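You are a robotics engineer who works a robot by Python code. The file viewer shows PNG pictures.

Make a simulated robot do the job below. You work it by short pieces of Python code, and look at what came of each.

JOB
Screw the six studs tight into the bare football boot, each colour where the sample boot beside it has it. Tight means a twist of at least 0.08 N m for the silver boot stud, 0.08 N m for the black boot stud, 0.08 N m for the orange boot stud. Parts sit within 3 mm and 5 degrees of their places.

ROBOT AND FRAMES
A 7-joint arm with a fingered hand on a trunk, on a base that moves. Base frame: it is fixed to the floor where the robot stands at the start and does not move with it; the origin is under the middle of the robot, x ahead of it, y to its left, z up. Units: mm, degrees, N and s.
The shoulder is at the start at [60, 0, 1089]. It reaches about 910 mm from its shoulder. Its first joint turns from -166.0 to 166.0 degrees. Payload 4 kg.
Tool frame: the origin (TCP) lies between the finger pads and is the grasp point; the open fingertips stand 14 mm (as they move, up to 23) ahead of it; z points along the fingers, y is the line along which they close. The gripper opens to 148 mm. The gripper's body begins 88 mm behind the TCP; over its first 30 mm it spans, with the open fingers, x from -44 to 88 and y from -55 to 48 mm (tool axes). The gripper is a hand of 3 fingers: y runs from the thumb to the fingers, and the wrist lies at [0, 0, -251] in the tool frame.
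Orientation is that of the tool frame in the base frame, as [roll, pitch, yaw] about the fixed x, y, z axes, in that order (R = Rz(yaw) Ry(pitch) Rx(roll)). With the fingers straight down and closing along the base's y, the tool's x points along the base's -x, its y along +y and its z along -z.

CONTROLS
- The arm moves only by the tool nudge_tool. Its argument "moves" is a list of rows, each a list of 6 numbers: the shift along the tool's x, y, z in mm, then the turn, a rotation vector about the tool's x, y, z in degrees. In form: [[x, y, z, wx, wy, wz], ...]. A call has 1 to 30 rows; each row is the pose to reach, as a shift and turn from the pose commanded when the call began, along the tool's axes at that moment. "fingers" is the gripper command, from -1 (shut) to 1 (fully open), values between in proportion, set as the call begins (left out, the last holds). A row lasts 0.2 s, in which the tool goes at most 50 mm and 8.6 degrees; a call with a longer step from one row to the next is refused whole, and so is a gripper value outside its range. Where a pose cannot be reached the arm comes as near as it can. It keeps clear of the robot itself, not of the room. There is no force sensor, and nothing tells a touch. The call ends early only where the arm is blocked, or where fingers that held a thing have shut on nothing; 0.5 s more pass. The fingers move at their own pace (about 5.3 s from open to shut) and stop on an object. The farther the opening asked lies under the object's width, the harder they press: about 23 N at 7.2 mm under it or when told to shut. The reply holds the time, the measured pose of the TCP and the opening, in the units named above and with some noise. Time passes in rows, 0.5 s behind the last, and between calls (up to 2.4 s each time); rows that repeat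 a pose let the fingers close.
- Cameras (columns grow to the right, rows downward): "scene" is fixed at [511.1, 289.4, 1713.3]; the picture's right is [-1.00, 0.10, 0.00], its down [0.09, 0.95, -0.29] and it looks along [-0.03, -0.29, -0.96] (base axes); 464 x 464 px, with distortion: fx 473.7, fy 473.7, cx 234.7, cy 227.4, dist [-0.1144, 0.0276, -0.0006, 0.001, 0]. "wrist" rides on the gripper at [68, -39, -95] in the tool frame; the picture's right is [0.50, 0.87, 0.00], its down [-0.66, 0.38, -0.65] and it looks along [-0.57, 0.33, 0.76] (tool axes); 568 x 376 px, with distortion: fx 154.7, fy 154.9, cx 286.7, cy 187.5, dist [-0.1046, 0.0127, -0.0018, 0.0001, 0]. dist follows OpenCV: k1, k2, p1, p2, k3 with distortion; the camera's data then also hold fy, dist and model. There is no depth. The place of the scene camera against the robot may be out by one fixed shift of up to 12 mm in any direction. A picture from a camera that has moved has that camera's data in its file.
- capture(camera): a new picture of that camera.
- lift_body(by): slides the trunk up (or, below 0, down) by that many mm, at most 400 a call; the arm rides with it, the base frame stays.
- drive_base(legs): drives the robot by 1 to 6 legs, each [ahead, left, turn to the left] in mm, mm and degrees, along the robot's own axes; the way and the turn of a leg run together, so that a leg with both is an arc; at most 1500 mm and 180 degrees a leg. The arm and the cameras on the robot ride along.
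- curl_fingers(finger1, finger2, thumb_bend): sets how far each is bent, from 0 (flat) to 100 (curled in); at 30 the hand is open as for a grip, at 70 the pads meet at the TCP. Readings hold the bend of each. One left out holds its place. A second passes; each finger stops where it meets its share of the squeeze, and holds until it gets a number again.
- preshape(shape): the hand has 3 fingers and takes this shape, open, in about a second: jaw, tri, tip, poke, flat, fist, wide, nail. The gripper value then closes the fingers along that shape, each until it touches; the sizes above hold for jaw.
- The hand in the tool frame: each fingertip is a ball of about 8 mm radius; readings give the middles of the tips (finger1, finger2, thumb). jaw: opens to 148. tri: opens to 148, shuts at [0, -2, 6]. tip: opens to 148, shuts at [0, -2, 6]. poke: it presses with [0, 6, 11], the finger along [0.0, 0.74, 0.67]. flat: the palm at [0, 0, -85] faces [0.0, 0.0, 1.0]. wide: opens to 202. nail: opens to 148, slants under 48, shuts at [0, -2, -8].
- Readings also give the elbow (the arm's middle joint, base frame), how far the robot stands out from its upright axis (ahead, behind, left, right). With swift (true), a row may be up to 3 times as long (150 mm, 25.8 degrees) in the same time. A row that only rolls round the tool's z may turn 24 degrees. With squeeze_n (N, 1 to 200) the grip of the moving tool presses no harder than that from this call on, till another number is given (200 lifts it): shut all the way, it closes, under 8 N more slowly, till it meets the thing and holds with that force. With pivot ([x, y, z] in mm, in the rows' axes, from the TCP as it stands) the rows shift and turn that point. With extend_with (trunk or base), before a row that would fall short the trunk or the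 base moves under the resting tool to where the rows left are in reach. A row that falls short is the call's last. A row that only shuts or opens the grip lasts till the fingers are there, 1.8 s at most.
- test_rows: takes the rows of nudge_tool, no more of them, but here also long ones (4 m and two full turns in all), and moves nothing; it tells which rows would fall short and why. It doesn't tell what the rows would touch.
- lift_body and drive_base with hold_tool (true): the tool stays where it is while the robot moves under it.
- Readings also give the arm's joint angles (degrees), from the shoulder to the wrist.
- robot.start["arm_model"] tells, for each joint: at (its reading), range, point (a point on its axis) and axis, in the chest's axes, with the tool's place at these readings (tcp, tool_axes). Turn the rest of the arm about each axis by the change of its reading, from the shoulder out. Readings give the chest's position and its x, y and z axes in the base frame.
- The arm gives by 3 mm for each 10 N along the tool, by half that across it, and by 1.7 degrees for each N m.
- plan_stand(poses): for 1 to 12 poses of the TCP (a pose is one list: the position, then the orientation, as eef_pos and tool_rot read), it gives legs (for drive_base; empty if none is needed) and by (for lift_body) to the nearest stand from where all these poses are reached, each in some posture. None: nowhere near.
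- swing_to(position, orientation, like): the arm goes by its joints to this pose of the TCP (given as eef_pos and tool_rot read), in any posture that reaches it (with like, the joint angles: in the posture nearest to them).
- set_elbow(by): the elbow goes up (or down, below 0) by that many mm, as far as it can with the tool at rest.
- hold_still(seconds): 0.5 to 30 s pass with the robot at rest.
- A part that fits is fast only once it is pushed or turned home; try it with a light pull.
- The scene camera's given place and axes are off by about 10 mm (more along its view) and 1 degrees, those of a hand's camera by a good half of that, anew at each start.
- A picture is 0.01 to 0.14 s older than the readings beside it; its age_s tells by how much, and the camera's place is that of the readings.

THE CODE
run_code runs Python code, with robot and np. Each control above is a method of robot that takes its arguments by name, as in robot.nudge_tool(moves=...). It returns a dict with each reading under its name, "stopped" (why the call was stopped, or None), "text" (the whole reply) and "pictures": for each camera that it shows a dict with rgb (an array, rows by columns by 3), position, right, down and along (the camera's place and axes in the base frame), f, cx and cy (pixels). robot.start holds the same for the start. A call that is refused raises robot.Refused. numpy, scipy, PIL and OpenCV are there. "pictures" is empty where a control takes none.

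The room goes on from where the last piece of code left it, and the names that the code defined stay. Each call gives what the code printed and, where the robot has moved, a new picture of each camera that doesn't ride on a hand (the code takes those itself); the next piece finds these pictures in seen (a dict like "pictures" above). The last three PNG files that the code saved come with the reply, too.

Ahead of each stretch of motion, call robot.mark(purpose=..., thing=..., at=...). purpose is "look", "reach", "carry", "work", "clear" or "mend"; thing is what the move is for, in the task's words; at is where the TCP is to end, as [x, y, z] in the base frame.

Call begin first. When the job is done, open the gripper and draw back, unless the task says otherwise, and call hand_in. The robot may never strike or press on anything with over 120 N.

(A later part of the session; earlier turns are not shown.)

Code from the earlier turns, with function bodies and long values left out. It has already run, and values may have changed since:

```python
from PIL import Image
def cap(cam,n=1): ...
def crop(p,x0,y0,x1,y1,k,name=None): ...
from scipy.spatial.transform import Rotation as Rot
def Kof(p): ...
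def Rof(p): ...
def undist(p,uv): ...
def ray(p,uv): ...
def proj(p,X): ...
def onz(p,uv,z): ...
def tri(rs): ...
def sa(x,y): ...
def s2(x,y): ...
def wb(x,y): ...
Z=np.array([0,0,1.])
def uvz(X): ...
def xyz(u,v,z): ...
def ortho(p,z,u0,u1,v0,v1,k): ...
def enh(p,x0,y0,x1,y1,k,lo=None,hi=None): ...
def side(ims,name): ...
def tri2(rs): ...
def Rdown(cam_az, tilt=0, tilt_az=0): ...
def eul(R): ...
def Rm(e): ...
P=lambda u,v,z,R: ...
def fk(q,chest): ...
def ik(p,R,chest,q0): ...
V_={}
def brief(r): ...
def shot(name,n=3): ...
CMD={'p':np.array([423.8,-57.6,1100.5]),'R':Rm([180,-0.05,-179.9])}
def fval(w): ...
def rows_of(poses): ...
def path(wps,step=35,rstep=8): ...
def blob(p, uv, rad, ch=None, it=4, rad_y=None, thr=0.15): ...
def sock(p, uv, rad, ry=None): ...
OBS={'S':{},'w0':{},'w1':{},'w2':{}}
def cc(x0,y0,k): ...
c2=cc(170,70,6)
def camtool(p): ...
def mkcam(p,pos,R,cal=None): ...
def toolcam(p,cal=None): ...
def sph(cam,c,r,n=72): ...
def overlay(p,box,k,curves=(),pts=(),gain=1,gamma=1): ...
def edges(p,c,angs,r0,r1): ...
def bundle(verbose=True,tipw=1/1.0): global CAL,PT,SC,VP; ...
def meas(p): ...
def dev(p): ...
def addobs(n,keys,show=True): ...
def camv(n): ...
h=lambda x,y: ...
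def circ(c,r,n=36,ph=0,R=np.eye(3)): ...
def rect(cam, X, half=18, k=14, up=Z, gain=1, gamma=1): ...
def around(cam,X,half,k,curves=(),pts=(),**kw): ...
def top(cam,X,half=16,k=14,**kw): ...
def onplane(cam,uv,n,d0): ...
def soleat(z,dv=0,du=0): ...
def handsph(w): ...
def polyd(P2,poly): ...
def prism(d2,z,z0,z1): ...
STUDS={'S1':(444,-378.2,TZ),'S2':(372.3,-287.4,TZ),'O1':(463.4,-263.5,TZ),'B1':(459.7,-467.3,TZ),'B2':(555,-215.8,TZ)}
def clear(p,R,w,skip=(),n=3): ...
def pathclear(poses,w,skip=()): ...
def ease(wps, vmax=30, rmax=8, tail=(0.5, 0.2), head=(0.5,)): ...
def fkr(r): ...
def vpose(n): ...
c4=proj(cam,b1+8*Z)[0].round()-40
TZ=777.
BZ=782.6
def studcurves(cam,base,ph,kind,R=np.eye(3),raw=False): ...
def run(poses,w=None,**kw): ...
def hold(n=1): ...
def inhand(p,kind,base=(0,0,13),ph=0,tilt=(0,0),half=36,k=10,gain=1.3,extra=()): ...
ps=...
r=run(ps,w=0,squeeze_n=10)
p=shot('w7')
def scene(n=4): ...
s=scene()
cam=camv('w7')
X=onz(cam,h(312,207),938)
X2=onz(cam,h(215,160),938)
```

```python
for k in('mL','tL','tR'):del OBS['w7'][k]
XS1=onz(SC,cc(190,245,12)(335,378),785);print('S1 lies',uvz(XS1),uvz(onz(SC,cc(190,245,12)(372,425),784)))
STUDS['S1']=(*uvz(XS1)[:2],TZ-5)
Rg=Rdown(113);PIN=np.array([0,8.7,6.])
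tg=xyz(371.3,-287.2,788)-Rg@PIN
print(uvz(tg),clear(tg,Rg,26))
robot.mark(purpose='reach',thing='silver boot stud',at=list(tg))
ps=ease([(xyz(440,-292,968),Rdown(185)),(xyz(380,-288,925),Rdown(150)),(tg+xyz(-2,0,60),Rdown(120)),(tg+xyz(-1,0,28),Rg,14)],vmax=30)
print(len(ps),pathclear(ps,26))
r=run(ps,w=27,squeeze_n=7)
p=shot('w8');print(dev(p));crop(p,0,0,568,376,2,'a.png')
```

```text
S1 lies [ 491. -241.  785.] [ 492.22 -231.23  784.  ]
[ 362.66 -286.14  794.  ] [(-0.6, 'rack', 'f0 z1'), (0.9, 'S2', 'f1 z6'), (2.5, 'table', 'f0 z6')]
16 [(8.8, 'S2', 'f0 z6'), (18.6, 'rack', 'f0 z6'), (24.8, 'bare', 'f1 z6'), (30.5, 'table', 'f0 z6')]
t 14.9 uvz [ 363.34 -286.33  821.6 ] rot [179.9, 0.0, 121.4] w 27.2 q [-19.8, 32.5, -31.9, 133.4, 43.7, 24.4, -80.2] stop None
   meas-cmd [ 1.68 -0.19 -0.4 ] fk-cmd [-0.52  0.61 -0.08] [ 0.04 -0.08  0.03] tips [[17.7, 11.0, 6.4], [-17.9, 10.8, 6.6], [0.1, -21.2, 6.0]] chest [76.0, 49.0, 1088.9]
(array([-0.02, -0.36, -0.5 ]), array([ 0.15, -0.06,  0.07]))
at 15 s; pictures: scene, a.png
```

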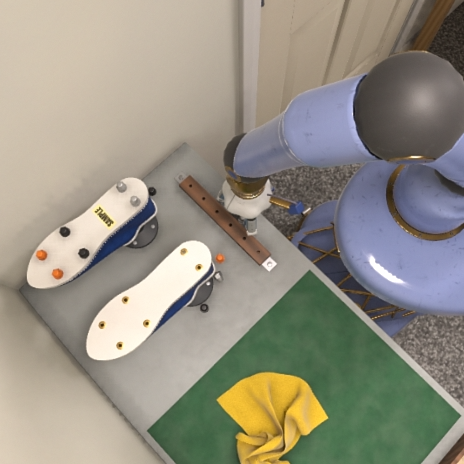

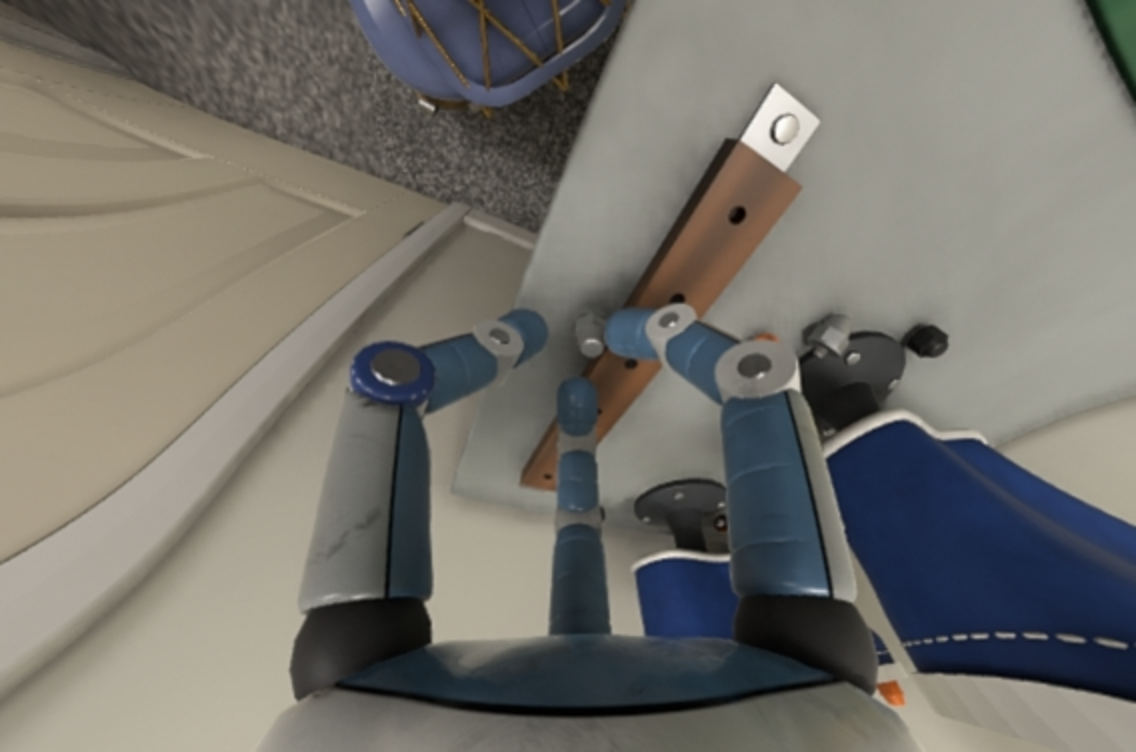

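```python
addobs('w8',['r1','r4','r6'])
OBS['w8']['S2']=np.array(h(591,344));OBS['w8']['corner']=np.array(h(452,491))
bundle(tipw=0.4)
cam=camv('w8');b2=PT['S2']*[1,1,0]+BZ*Z
side([around(cam,b2+8*Z,36,10,studcurves(cam,b2,21,'S')+[proj(cam,circ(PT['r4'],3.2)),proj(cam,circ(PT['r5'],3.2))],gain=1.4),rect(cam,b2+7*Z,18,20,gain=1.4)],'a.png')
side([crop(p,390,145,480,215,10),overlay(p,(310,230,380,290),12,gain=1.6)],'b.png')
side([rect(cam,XS1,22,14,gain=1.3),rect(cam,xyz(555,-216,787),18,14,gain=1.5,gamma=.7),rect(cam,xyz(597,-449,787),30,8,gain=2)],'c.png')
print('rack front edge',[uvz(onz(cam,h(*q),790.5)) for q in [(739,140),(640,290),(527,486)]],'bottom',[uvz(onz(cam,h(*q),777)) for q in [(727,139),(630,295)]])
print('O2',uvz(onz(cam,h(721,521),788)))
```

```text
r1 [-0.61 -0.01]
r4 [-1.1   0.74]
r6 [-1.32  2.96]
S rms px 0.12 max S1 0.4 
w0 rms px 0.06 max r1 0.13 [-0.4  -0.34  0.32  0.02 -0.    0.01]
w1 rms px 0.15 max S1 0.47 [ 0.15  0.15  0.09  0.05 -0.07  0.03]
w2 rms px 0.14 max S1 0.46 [-0.19  0.65 -0.43  0.09 -0.01 -0.01]
w3 rms px 0.14 max S2 0.33 [-0.06 -0.62 -0.05 -0.05  0.01 -0.11]
w4 rms px 0.13 max S1 0.34 [ 0.25  0.04 -0.27 -0.02 -0.05  0.3 ]
w5 rms px 0.05 max r4 0.09 [ 0.5   0.43  0.3   0.01  0.03 -0.09]
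w7 rms px 0.12 max r4 0.2 [-0.08 -1.    0.1  -0.17  0.07 -0.1 ]
w8 rms px 0.16 max corner 0.27 [-0.5   0.1   0.17 -0.08 -0.04  0.11]
tip w0 0 0.75 1.24
tip w0 1 -0.5 0.83
tip w0 2 -0.32 0.22
tip w2 0 0.63 0.29
tip w2 1 0.33 0.62
tip w2 2 -0.17 0.56
tip w4 0 -0.56 0.52
tip w4 1 0.06 0.45
tip w4 2 -0.06 0.65
cal [-2.26 -0.32  2.78 -0.55 -0.25  0.12 -8.27  5.76 -0.27  0.22 -1.18 -1.5   0.59 -3.44  0.66]
sd  [0.51 0.42 0.86 0.11 0.09 0.16 3.72 3.77 3.08 0.23 0.23 0.19 0.29 0.92 1.06]
r1 [ 395.2  -417.13  791.56] [0.58 0.41 0.93]
r2 [ 396.06 -377.01  791.56] [0.49 0.36 0.93]
r3 [ 396.81 -337.04  791.55] [0.43 0.34 0.93]
r4 [ 397.63 -296.9   791.46] [0.4  0.34 0.92]
r5 [ 398.4  -256.88  791.55] [0.42 0.4  0.93]
hR [ 514.4  -287.91  930.67] [0.63 0.73 1.06]
hL [ 515.22 -249.91  930.67] [0.62 0.77 1.06]
mR [ 640.58 -298.16  930.66] [0.83 0.98 1.06]
mL [ 641.7  -244.26  930.66] [0.89 1.   1.07]
tR [ 696.42 -295.17  930.66] [0.99 1.12 1.07]
tL [ 697.73 -249.08  930.66] [1.   1.13 1.07]
S1 [ 442.99 -378.51  801.22] [0.79 0.63 1.55]
S2 [ 370.34 -287.64  801.04] [0.52 0.48 1.05]
O1 [ 461.71 -262.63  797.1 ] [0.53 0.96 1.28]
corner [ 330.02 -504.81  776.01] [1.08 0.9  1.6 ]
r6 [ 399.11 -217.01  791.68] [0.45 0.43 0.94]
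view elevation 56.7
view elevation 38.6
view elevation 29.6
view elevation 19.8
rack front edge [array([ 384.21, -197.01,  790.5 ]), array([ 381.22, -259.89,  790.5 ]), array([ 385.54, -439.38,  790.5 ])] bottom [array([ 385.64, -196.81,  777.  ]), array([ 383.58, -268.92,  777.  ])]
O2 [ 592.35 -443.79  788.  ]
at 15 s; pictures: a.png, b.png, c.png
```

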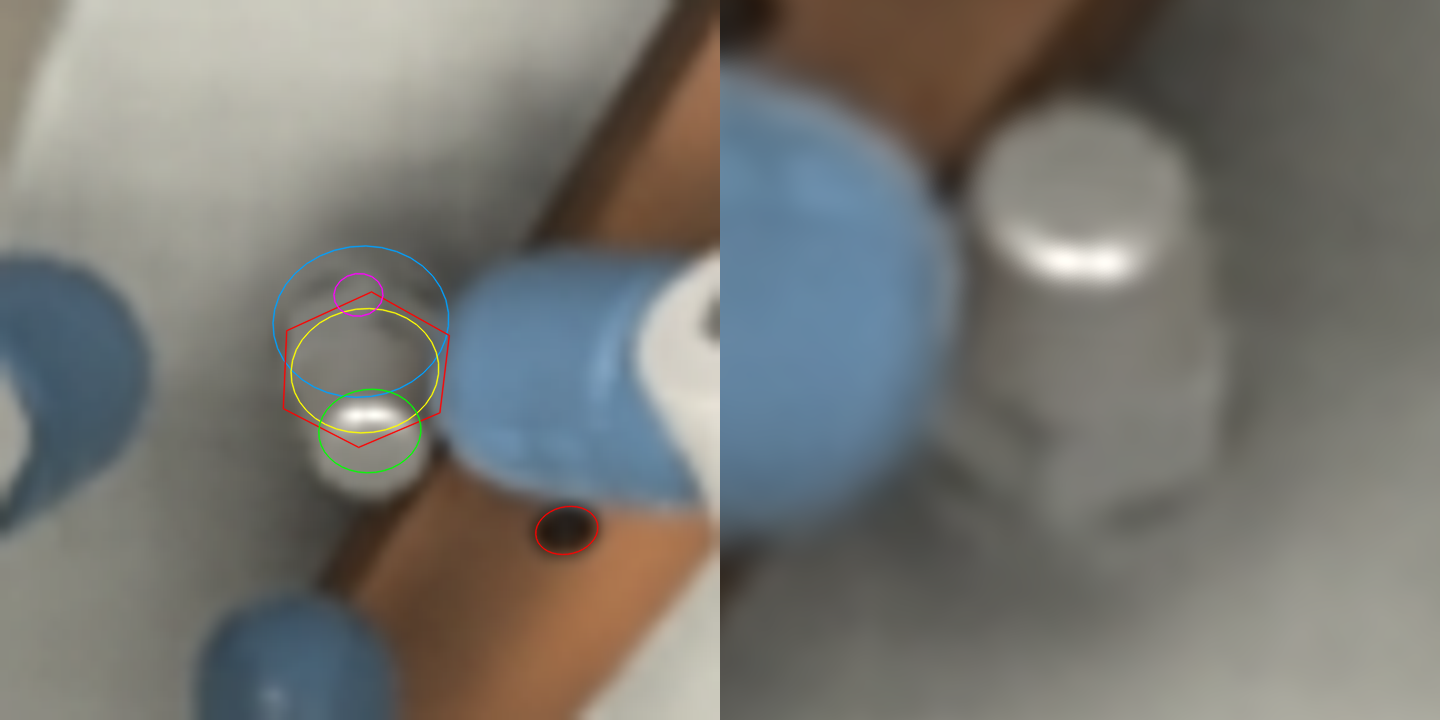

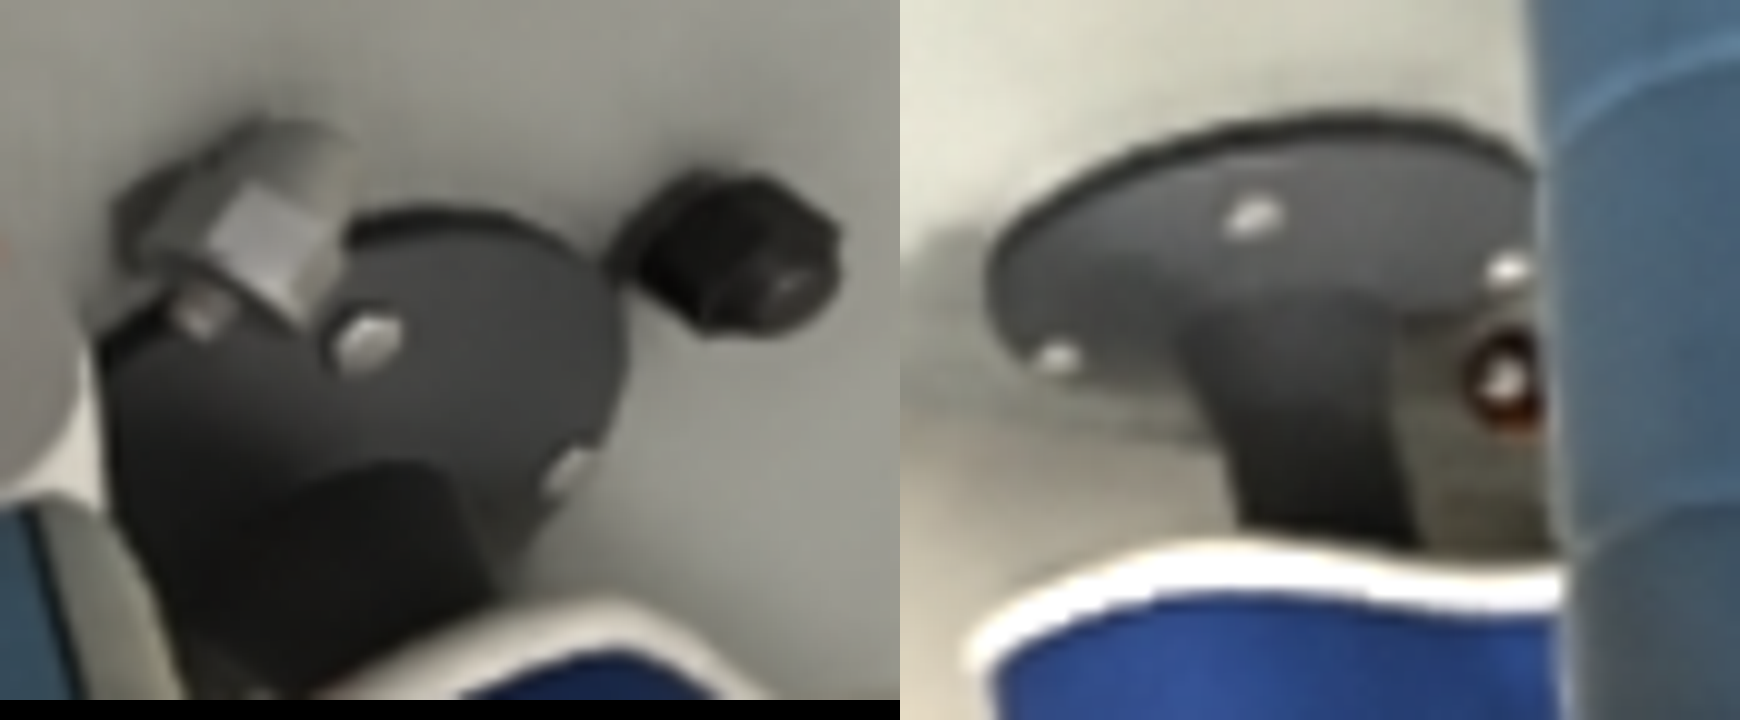

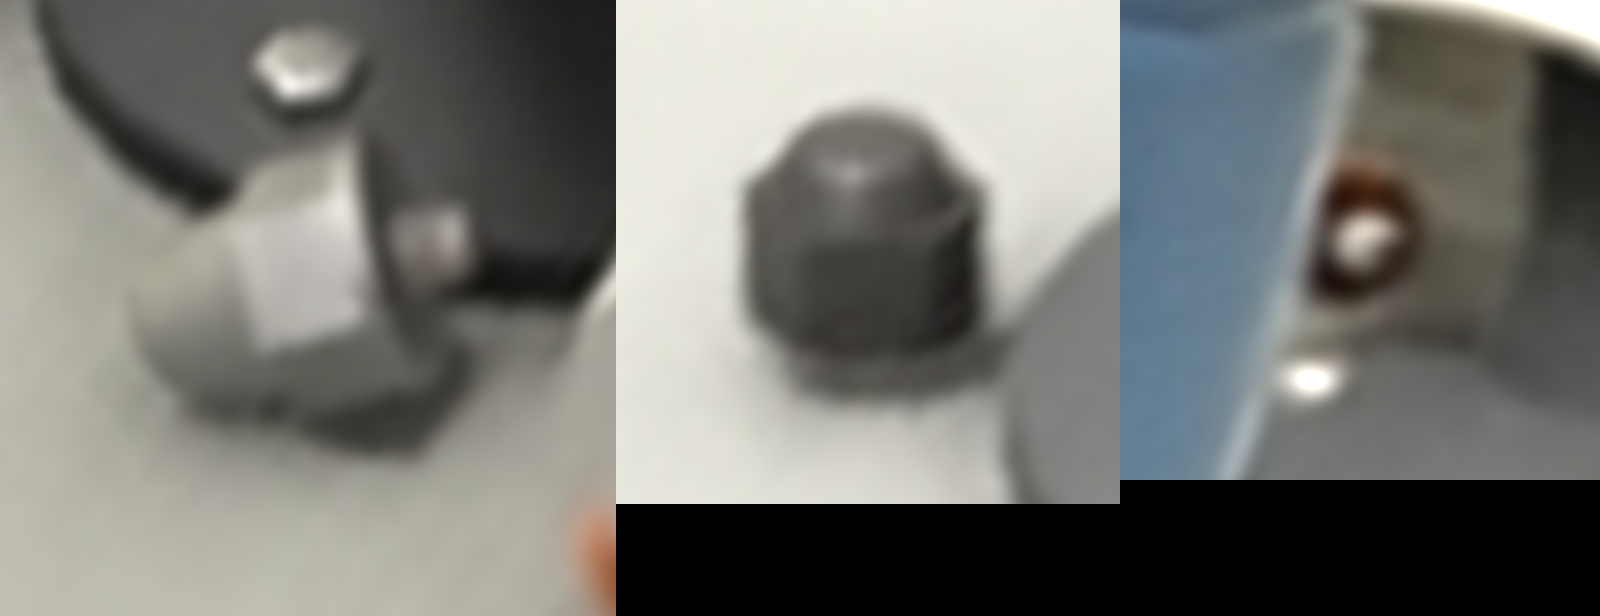

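```python
c8=proj(cam,b2+8*Z)[0].round()-36
OBS['w8']['S2']=cc(*c8,10)(370,452)
OBS['w4']['S1']=cc(*c4,9)(362,416)
# rack and tab corners as further fixed points
OBS['w8']['kLF']=np.array(h(739,140));OBS['w8']['kLB']=np.array(h(802,186))
OBS['w7']['kLF']=np.array(h(764,167));OBS['w7']['kLB']=np.array(h(733,200))
OBS['w2']['kLB']=c2(1172,477);OBS['S']['kLF']=np.array(sa(1181,758))
bundle(tipw=0.5)
ims=[]
for n in('w8','w4','w3'):
    cam=camv(n);b2=PT['S2']-18.3*Z;ims.append(around(cam,b2+8*Z,24,12,studcurves(cam,b2,21,'S'),gain=1.3))
side(ims,'a.png')
cam=camv('w8')
side([Image.fromarray(ortho(camv(n),PT['r4'][2],350,420,-320,-250,8)) for n in('w8','w4','w3')],'b.png')
crop(V_['w8'],350,35,420,105,12,'c.png')
```

```text
S rms px 0.17 max S2 0.57 
w0 rms px 0.06 max r1 0.12 [-0.35 -0.29  0.35  0.02 -0.    0.01]
w1 rms px 0.17 max S1 0.59 [ 0.2   0.17  0.08  0.05 -0.07  0.04]
w2 rms px 0.2 max S1 0.61 [-0.18  0.65 -0.43  0.09 -0.02 -0.02]
w3 rms px 0.12 max O1 0.28 [-0.05 -0.67 -0.03 -0.05  0.01 -0.11]
w4 rms px 0.22 max S1 0.75 [ 0.23 -0.01 -0.32 -0.02 -0.04  0.31]
w5 rms px 0.05 max r4 0.09 [ 0.47  0.38  0.29  0.01  0.03 -0.08]
w7 rms px 0.27 max kLF 0.55 [-0.05 -1.08  0.06 -0.17  0.06 -0.08]
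w8 rms px 0.17 max kLF 0.27 [-0.6   0.19  0.25 -0.07 -0.05  0.13]
tip w0 0 0.75 1.2
tip w0 1 -0.47 0.76
tip w0 2 -0.29 0.18
tip w2 0 0.64 0.3
tip w2 1 0.33 0.59
tip w2 2 -0.18 0.55
tip w4 0 -0.55 0.5
tip w4 1 0.05 0.41
tip w4 2 -0.09 0.64
cal [-2.38 -0.25  2.92 -0.55 -0.24  0.15 -7.57  5.36 -1.34  0.22 -1.15 -1.51  0.6  -3.57  0.6 ]
sd  [0.47 0.38 0.75 0.11 0.09 0.15 3.69 3.74 2.94 0.23 0.23 0.18 0.24 0.82 0.96]
r1 [ 395.23 -417.16  791.43] [0.55 0.38 0.82]
r2 [ 396.11 -377.05  791.44] [0.46 0.33 0.83]
r3 [ 396.88 -337.09  791.43] [0.4  0.33 0.83]
r4 [ 397.71 -296.97  791.33] [0.39 0.33 0.81]
r5 [ 398.5  -256.98  791.44] [0.41 0.39 0.83]
hR [ 514.4  -288.08  930.6 ] [0.62 0.72 0.96]
hL [ 515.24 -250.12  930.6 ] [0.61 0.76 0.96]
mR [ 640.42 -298.32  930.6 ] [0.81 0.95 0.96]
mL [ 641.55 -244.5   930.59] [0.86 0.98 0.97]
tR [ 696.18 -295.34  930.6 ] [0.96 1.09 0.97]
tL [ 697.5  -249.32  930.59] [0.97 1.1  0.97]
S1 [ 443.   -378.59  801.82] [0.79 0.62 1.55]
S2 [ 370.56 -288.36  802.39] [0.5  0.46 0.96]
O1 [ 461.72 -262.82  797.05] [0.53 0.95 1.2 ]
corner [ 330.01 -504.85  775.79] [1.04 0.88 1.54]
kLF [ 384.1  -196.87  790.97] [0.57 0.63 1.43]
r6 [ 399.22 -217.03  791.53] [0.44 0.42 0.83]
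kLB [ 415.52 -197.39  790.7 ] [0.62 0.72 1.35]
at 15 s; pictures: a.png, b.png, c.png
```

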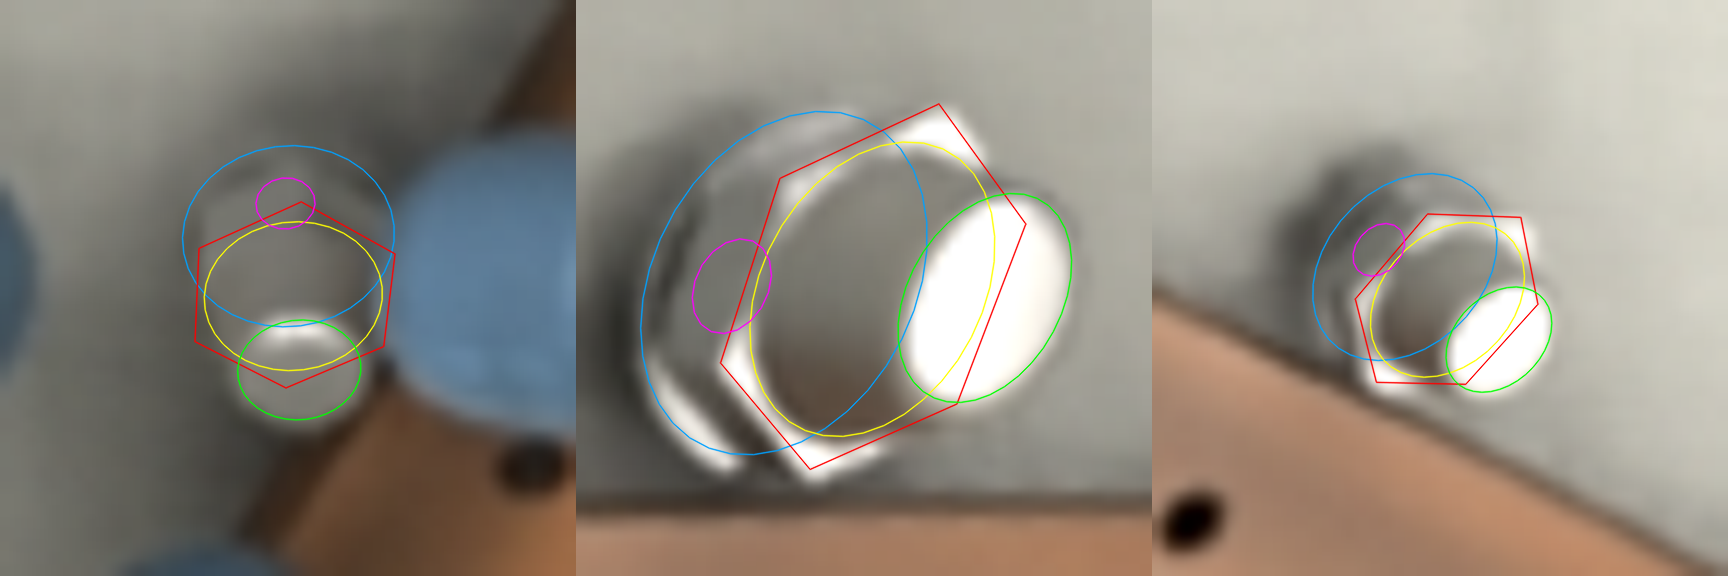

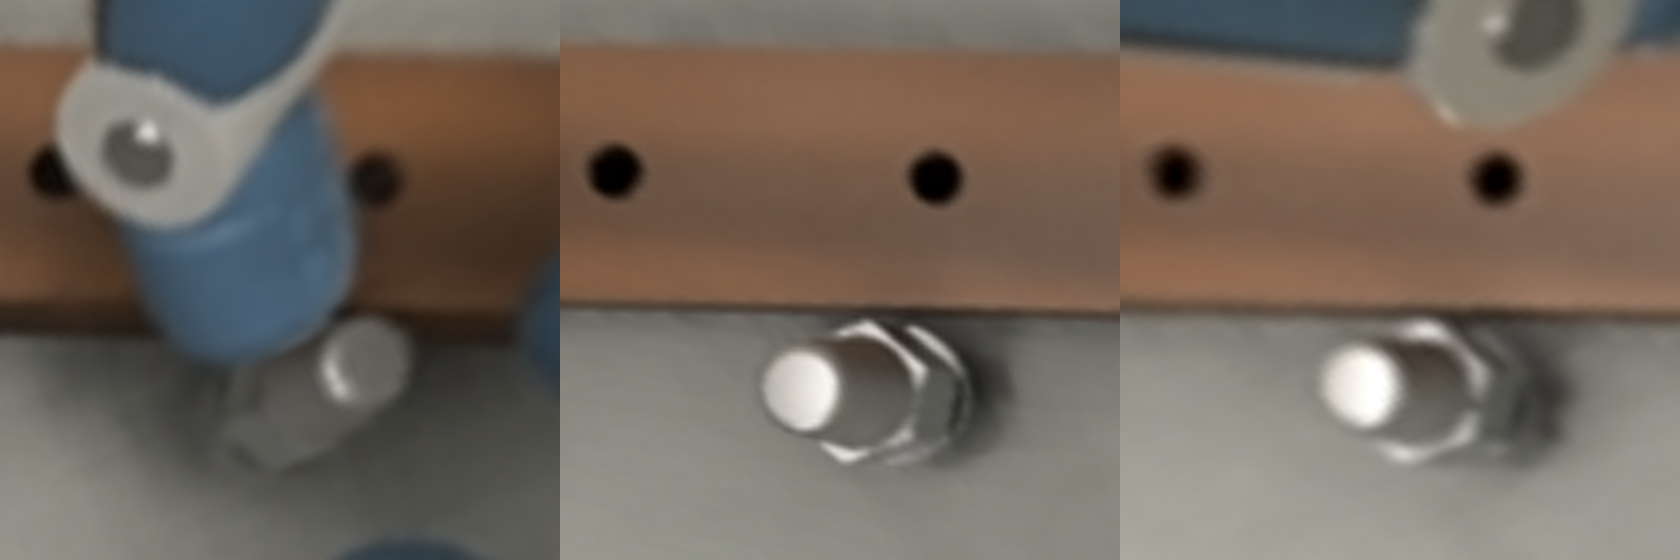

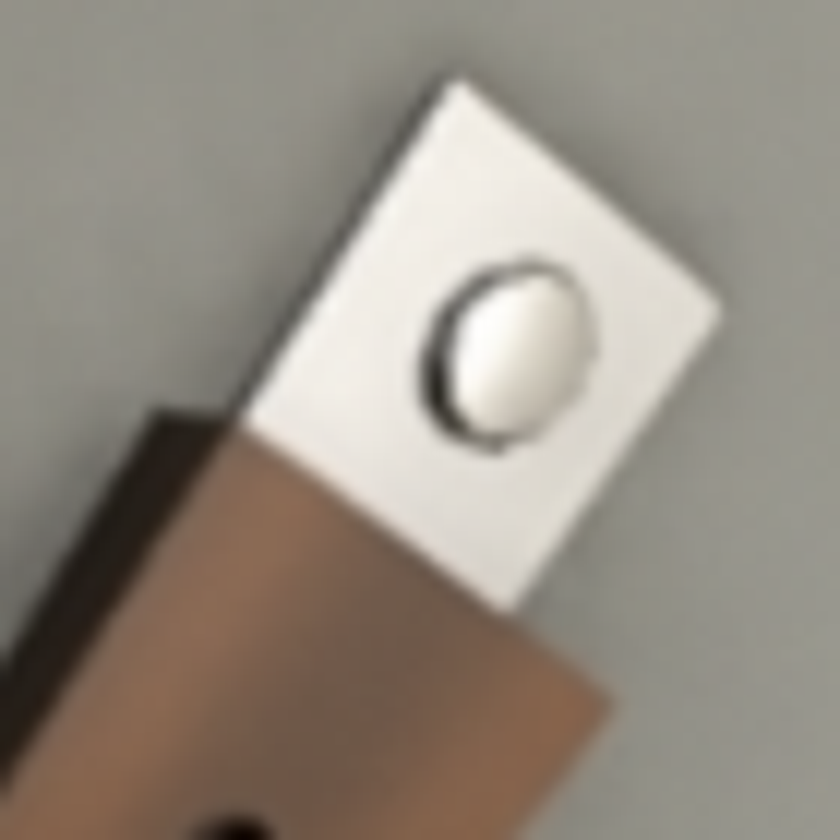

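```python
o,d=ray(camv('w8'),cc(350,35,12)(157,408));k=PT['kLF'];t=(k-o)[:2]@d[:2]/(d[:2]@d[:2]);print('table z',(o+t*d)[2])
Rg=Rdown(116.5);tg=xyz(370.5,-288.4,789.5)-Rg@PIN
ps=ease([(tg+xyz(-.5,0,15),Rg),(tg,Rg)],vmax=8)
r=run(ps)
p=shot('w9');print(dev(p));crop(p,0,0,568,376,2,'a.png');addobs('w9',['r6','r5'])
side(inhand(p,'S',base=(0,8.7,11),ph=25),'b.png')
```

```text
table z 779.063652779908
t 16.5 uvz [ 362.64 -287.05  795.8 ] rot [179.9, -0.1, 125.2] w 27.2 q [-15.0, 36.4, -26.5, 132.5, 48.7, 20.8, -88.6] stop None
   meas-cmd [0.83 0.82 0.3 ] fk-cmd [0.02 0.5  0.73] [ 0.07 -0.1   0.21] tips [[18.0, 8.4, 4.7], [-18.3, 9.8, 3.9], [0.1, -21.2, 6.0]] chest [75.6, 49.0, 1089.0]
(array([0.23, 0.84, 0.59]), array([ 0.19, -0.12,  0.14]))
r6 [0.31 0.07]
r5 [ 6.72 -3.64]
at 16 s; pictures: scene, a.png, b.png
```

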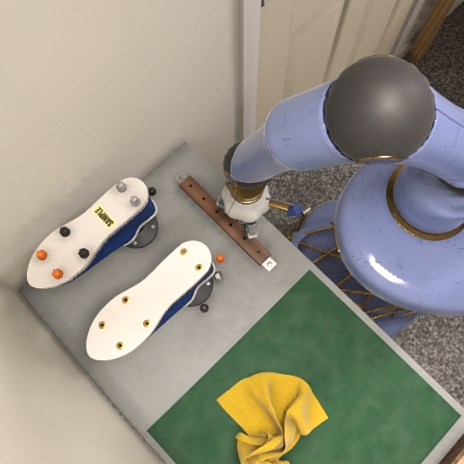

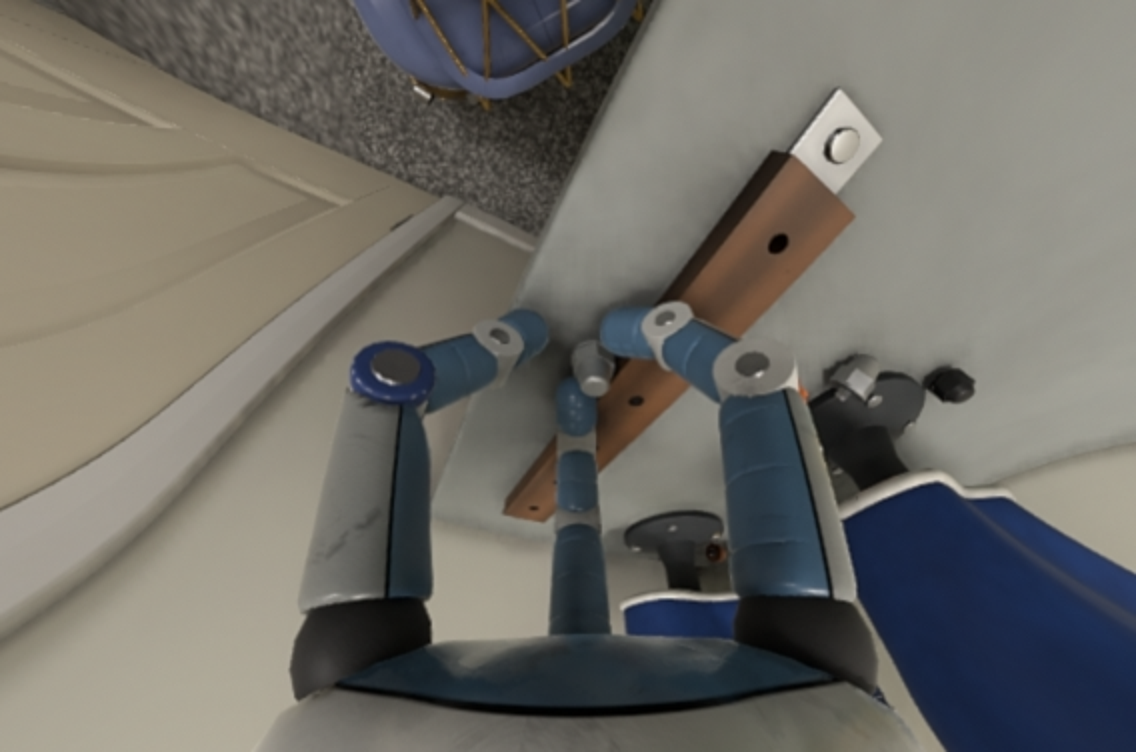

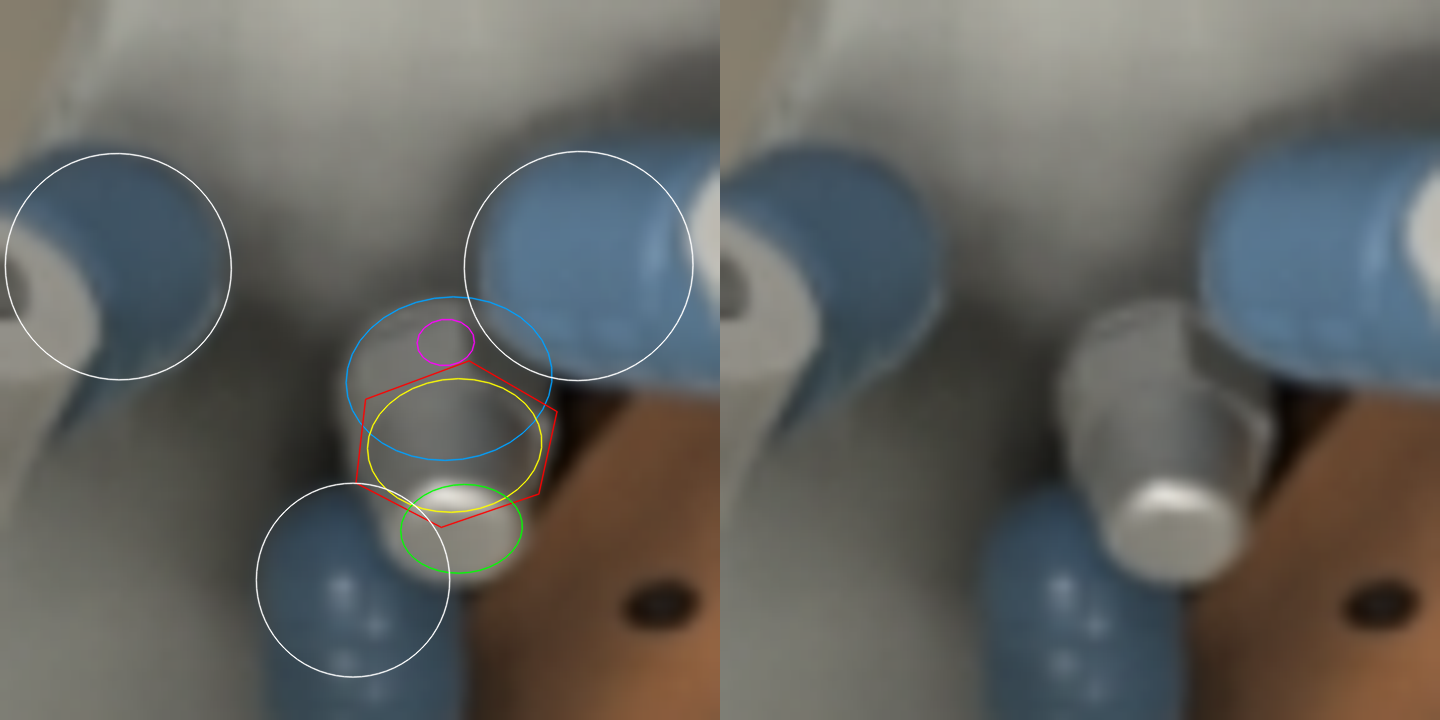

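```python
TZ=779.;BZ=784.5;del OBS['w9']['r5']
r=run(hold(2),w=13)
p=shot('w10');print(dev(p),r['bend'])
side(inhand(p,'S',base=(0,8.7,11),ph=25),'b.png')
```

```text
t 17.8 uvz [ 363.   -287.08  795.6 ] rot [179.9, -0.1, 125.0] w 19.1 q [-15.0, 36.5, -26.4, 132.5, 48.8, 20.7, -88.5] stop None
   meas-cmd [1.19 0.79 0.1 ] fk-cmd [ 0.39  0.81 -0.05] [ 0.07 -0.05  0.1 ] tips [[14.0, 4.9, 5.1], [-15.3, 5.7, 5.0], [0.1, -10.9, 2.6]] chest [75.9, 49.1, 1089.0]
(array([ 1.07,  0.22, -0.29]), array([ 0.17, -0.11,  0.19])) [67.0, 67.0, 66.0]
at 18 s; pictures: scene, b.png
```

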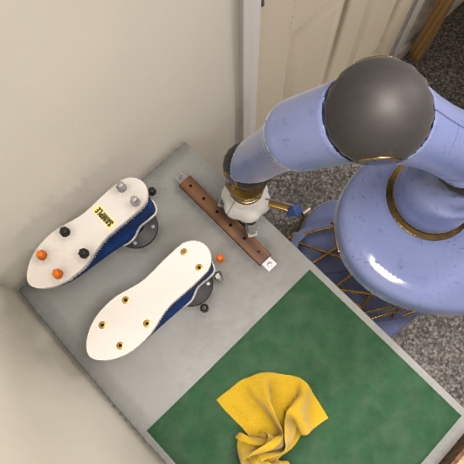

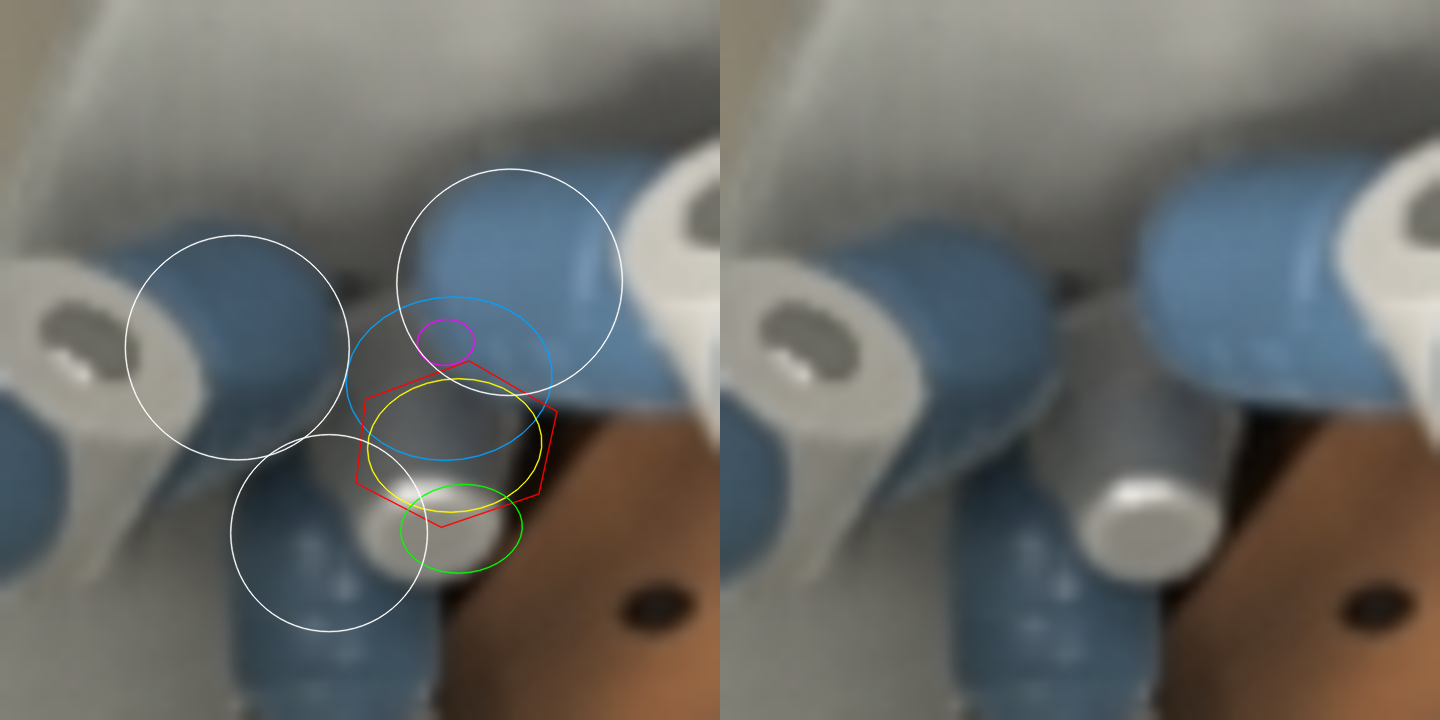

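```python
robot.mark(purpose='carry',thing='silver boot stud',at=list(PT['hR']+17*Z))
p0=CMD['p'].copy()
r=run([(p0+xyz(*d),Rg) for d in [(0,0,.7),(-.5,0,1.4),(-1.5,0,2),(-2.5,0,2),(-3,0,2)]])
p=shot('w11');print(dev(p),r['bend'])
side(inhand(p,'S',base=(-.6,6.5,11),ph=25),'b.png')
```

```text
t 18.9 uvz [ 358.47 -286.68  797.5 ] rot [179.9, -0.1, 125.0] w 18.9 q [-14.8, 36.0, -26.5, 133.0, 48.6, 20.6, -88.8] stop None
   meas-cmd [-0.35  1.19  0.  ] fk-cmd [ 0.54  1.13 -0.21] [ 0.06 -0.08  0.17] tips [[14.4, 5.0, 4.5], [-14.8, 6.1, 5.4], [0.1, -10.9, 2.6]] chest [75.9, 49.0, 1089.0]
(array([ 1.01,  1.82, -0.97]), array([ 0.11, -0.19,  0.25])) [67.0, 67.0, 66.0]
at 19 s; pictures: scene, b.png
```

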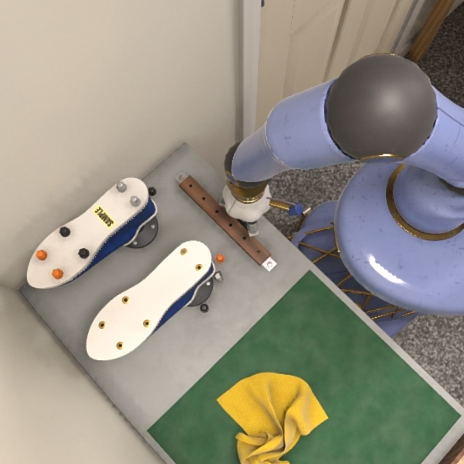

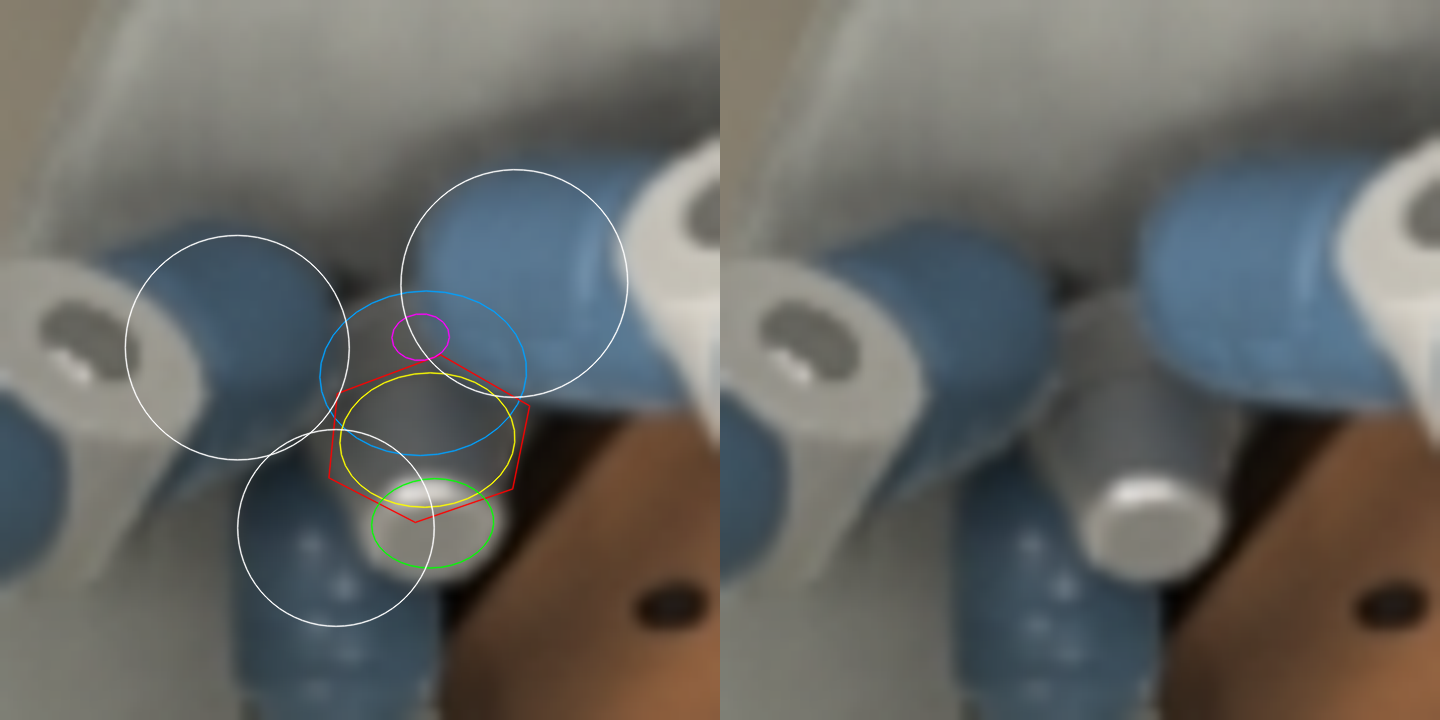

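```python
r=robot.hold_still(seconds=2);brief(r);print(r['fingertips'],r['bend'])
p=shot('w12');print(dev(p))
side([inhand(V_['w11'],'S')[1],inhand(p,'S')[1]],'b.png')
```

```text
t 20.9 uvz [ 358.53 -286.6   797.4 ] rot [179.9, -0.1, 125.0] w 18.9 q [-14.9, 36.0, -26.5, 133.0, 48.6, 20.6, -88.7] stop None
[[13.6, 5.2, 5.6], [-14.8, 6.1, 5.4], [0.1, -10.9, 2.6]] [67.0, 67.0, 66.0]
(array([ 1.08,  1.98, -1.08]), array([ 0.11, -0.16,  0.25]))
at 21 s; pictures: scene, b.png
```

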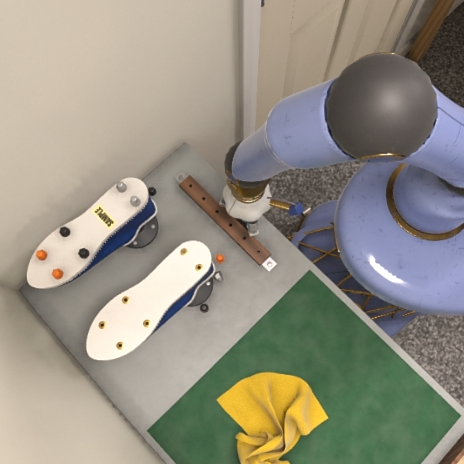

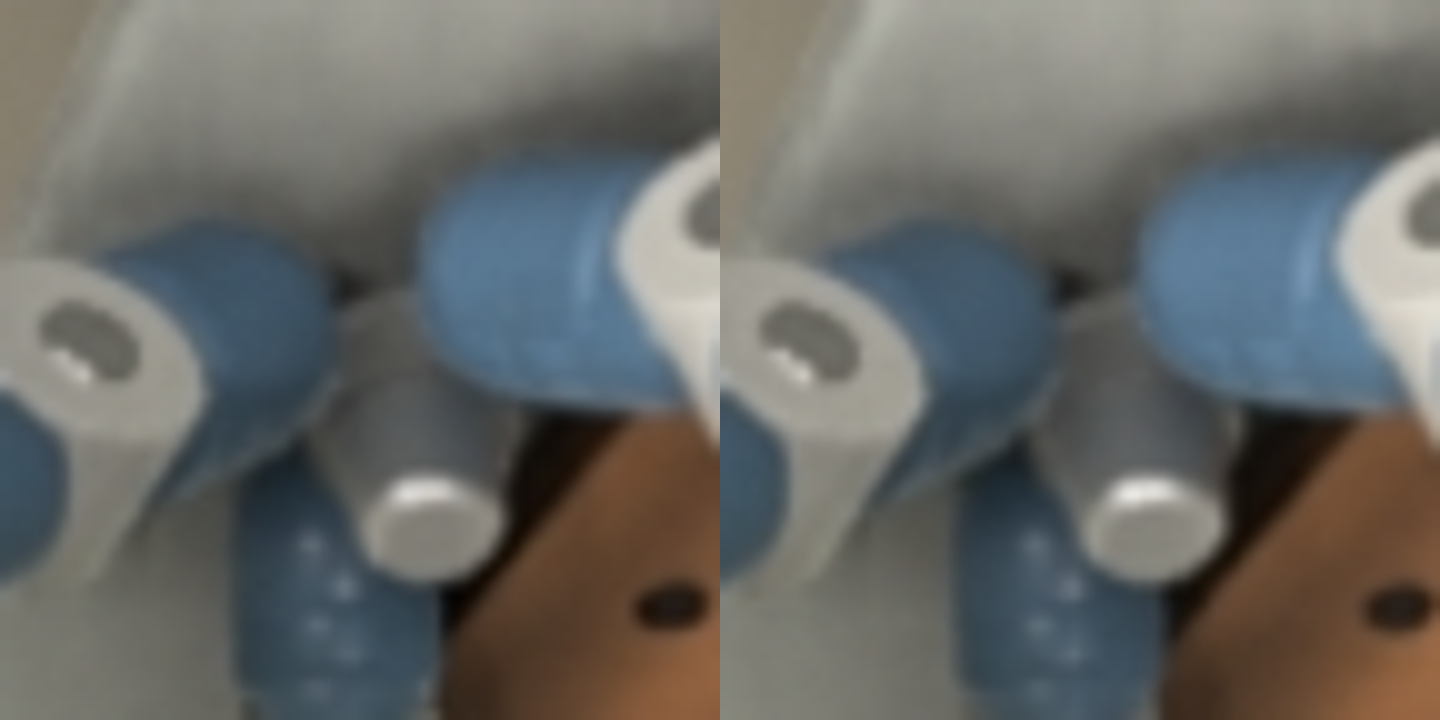

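```python
del STUDS['S2']
TIP=np.array([-.7,6.4,16.])
Ri=Rdown(225);hv=PT['hR']+xyz(4,4,16)-Ri@TIP
p0=CMD['p'].copy()
ps=ease([(p0+xyz(0,0,18),None,8),(xyz(385,-288,880),Rdown(150)),(xyz(435,-286,955),Rdown(190)),(xyz(485,-284,972),Rdown(212)),(hv,Ri,16)],vmax=25)
print(len(ps),pathclear(ps,16))
r=run(ps)
p=shot('w13');print(dev(p))
crop(p,0,0,568,376,2,'a.png');side(inhand(p,'S',base=(-.7,6.4,10.5),ph=25,gain=1),'b.png')
```

```text
19 [(5.3, 'table', 'f0 z6'), (8.0, 'rack', 'f0 z1'), (18.1, 'bare', 'f0 z6'), (69.8, 'O1', 'f0 z-33')]
t 25.0 uvz [ 519.48 -290.76  962.2 ] rot [-179.9, -0.1, -126.4] w 18.3 q [-22.0, 26.0, -20.6, 102.7, 10.9, 53.2, -146.6] stop None
   meas-cmd [ 0.1  -0.32 -0.4 ] fk-cmd [ 0.09 -0.23  0.64] [-0.17  0.04  0.12] tips [[13.6, 5.2, 5.6], [-14.8, 6.1, 5.4], [0.1, -10.9, 2.6]] chest [76.8, 48.7, 1090.8]
(array([ 0.13, -0.86, -0.5 ]), array([-0.15,  0.12,  0.11]))
at 25 s; pictures: scene, a.png, b.png
```

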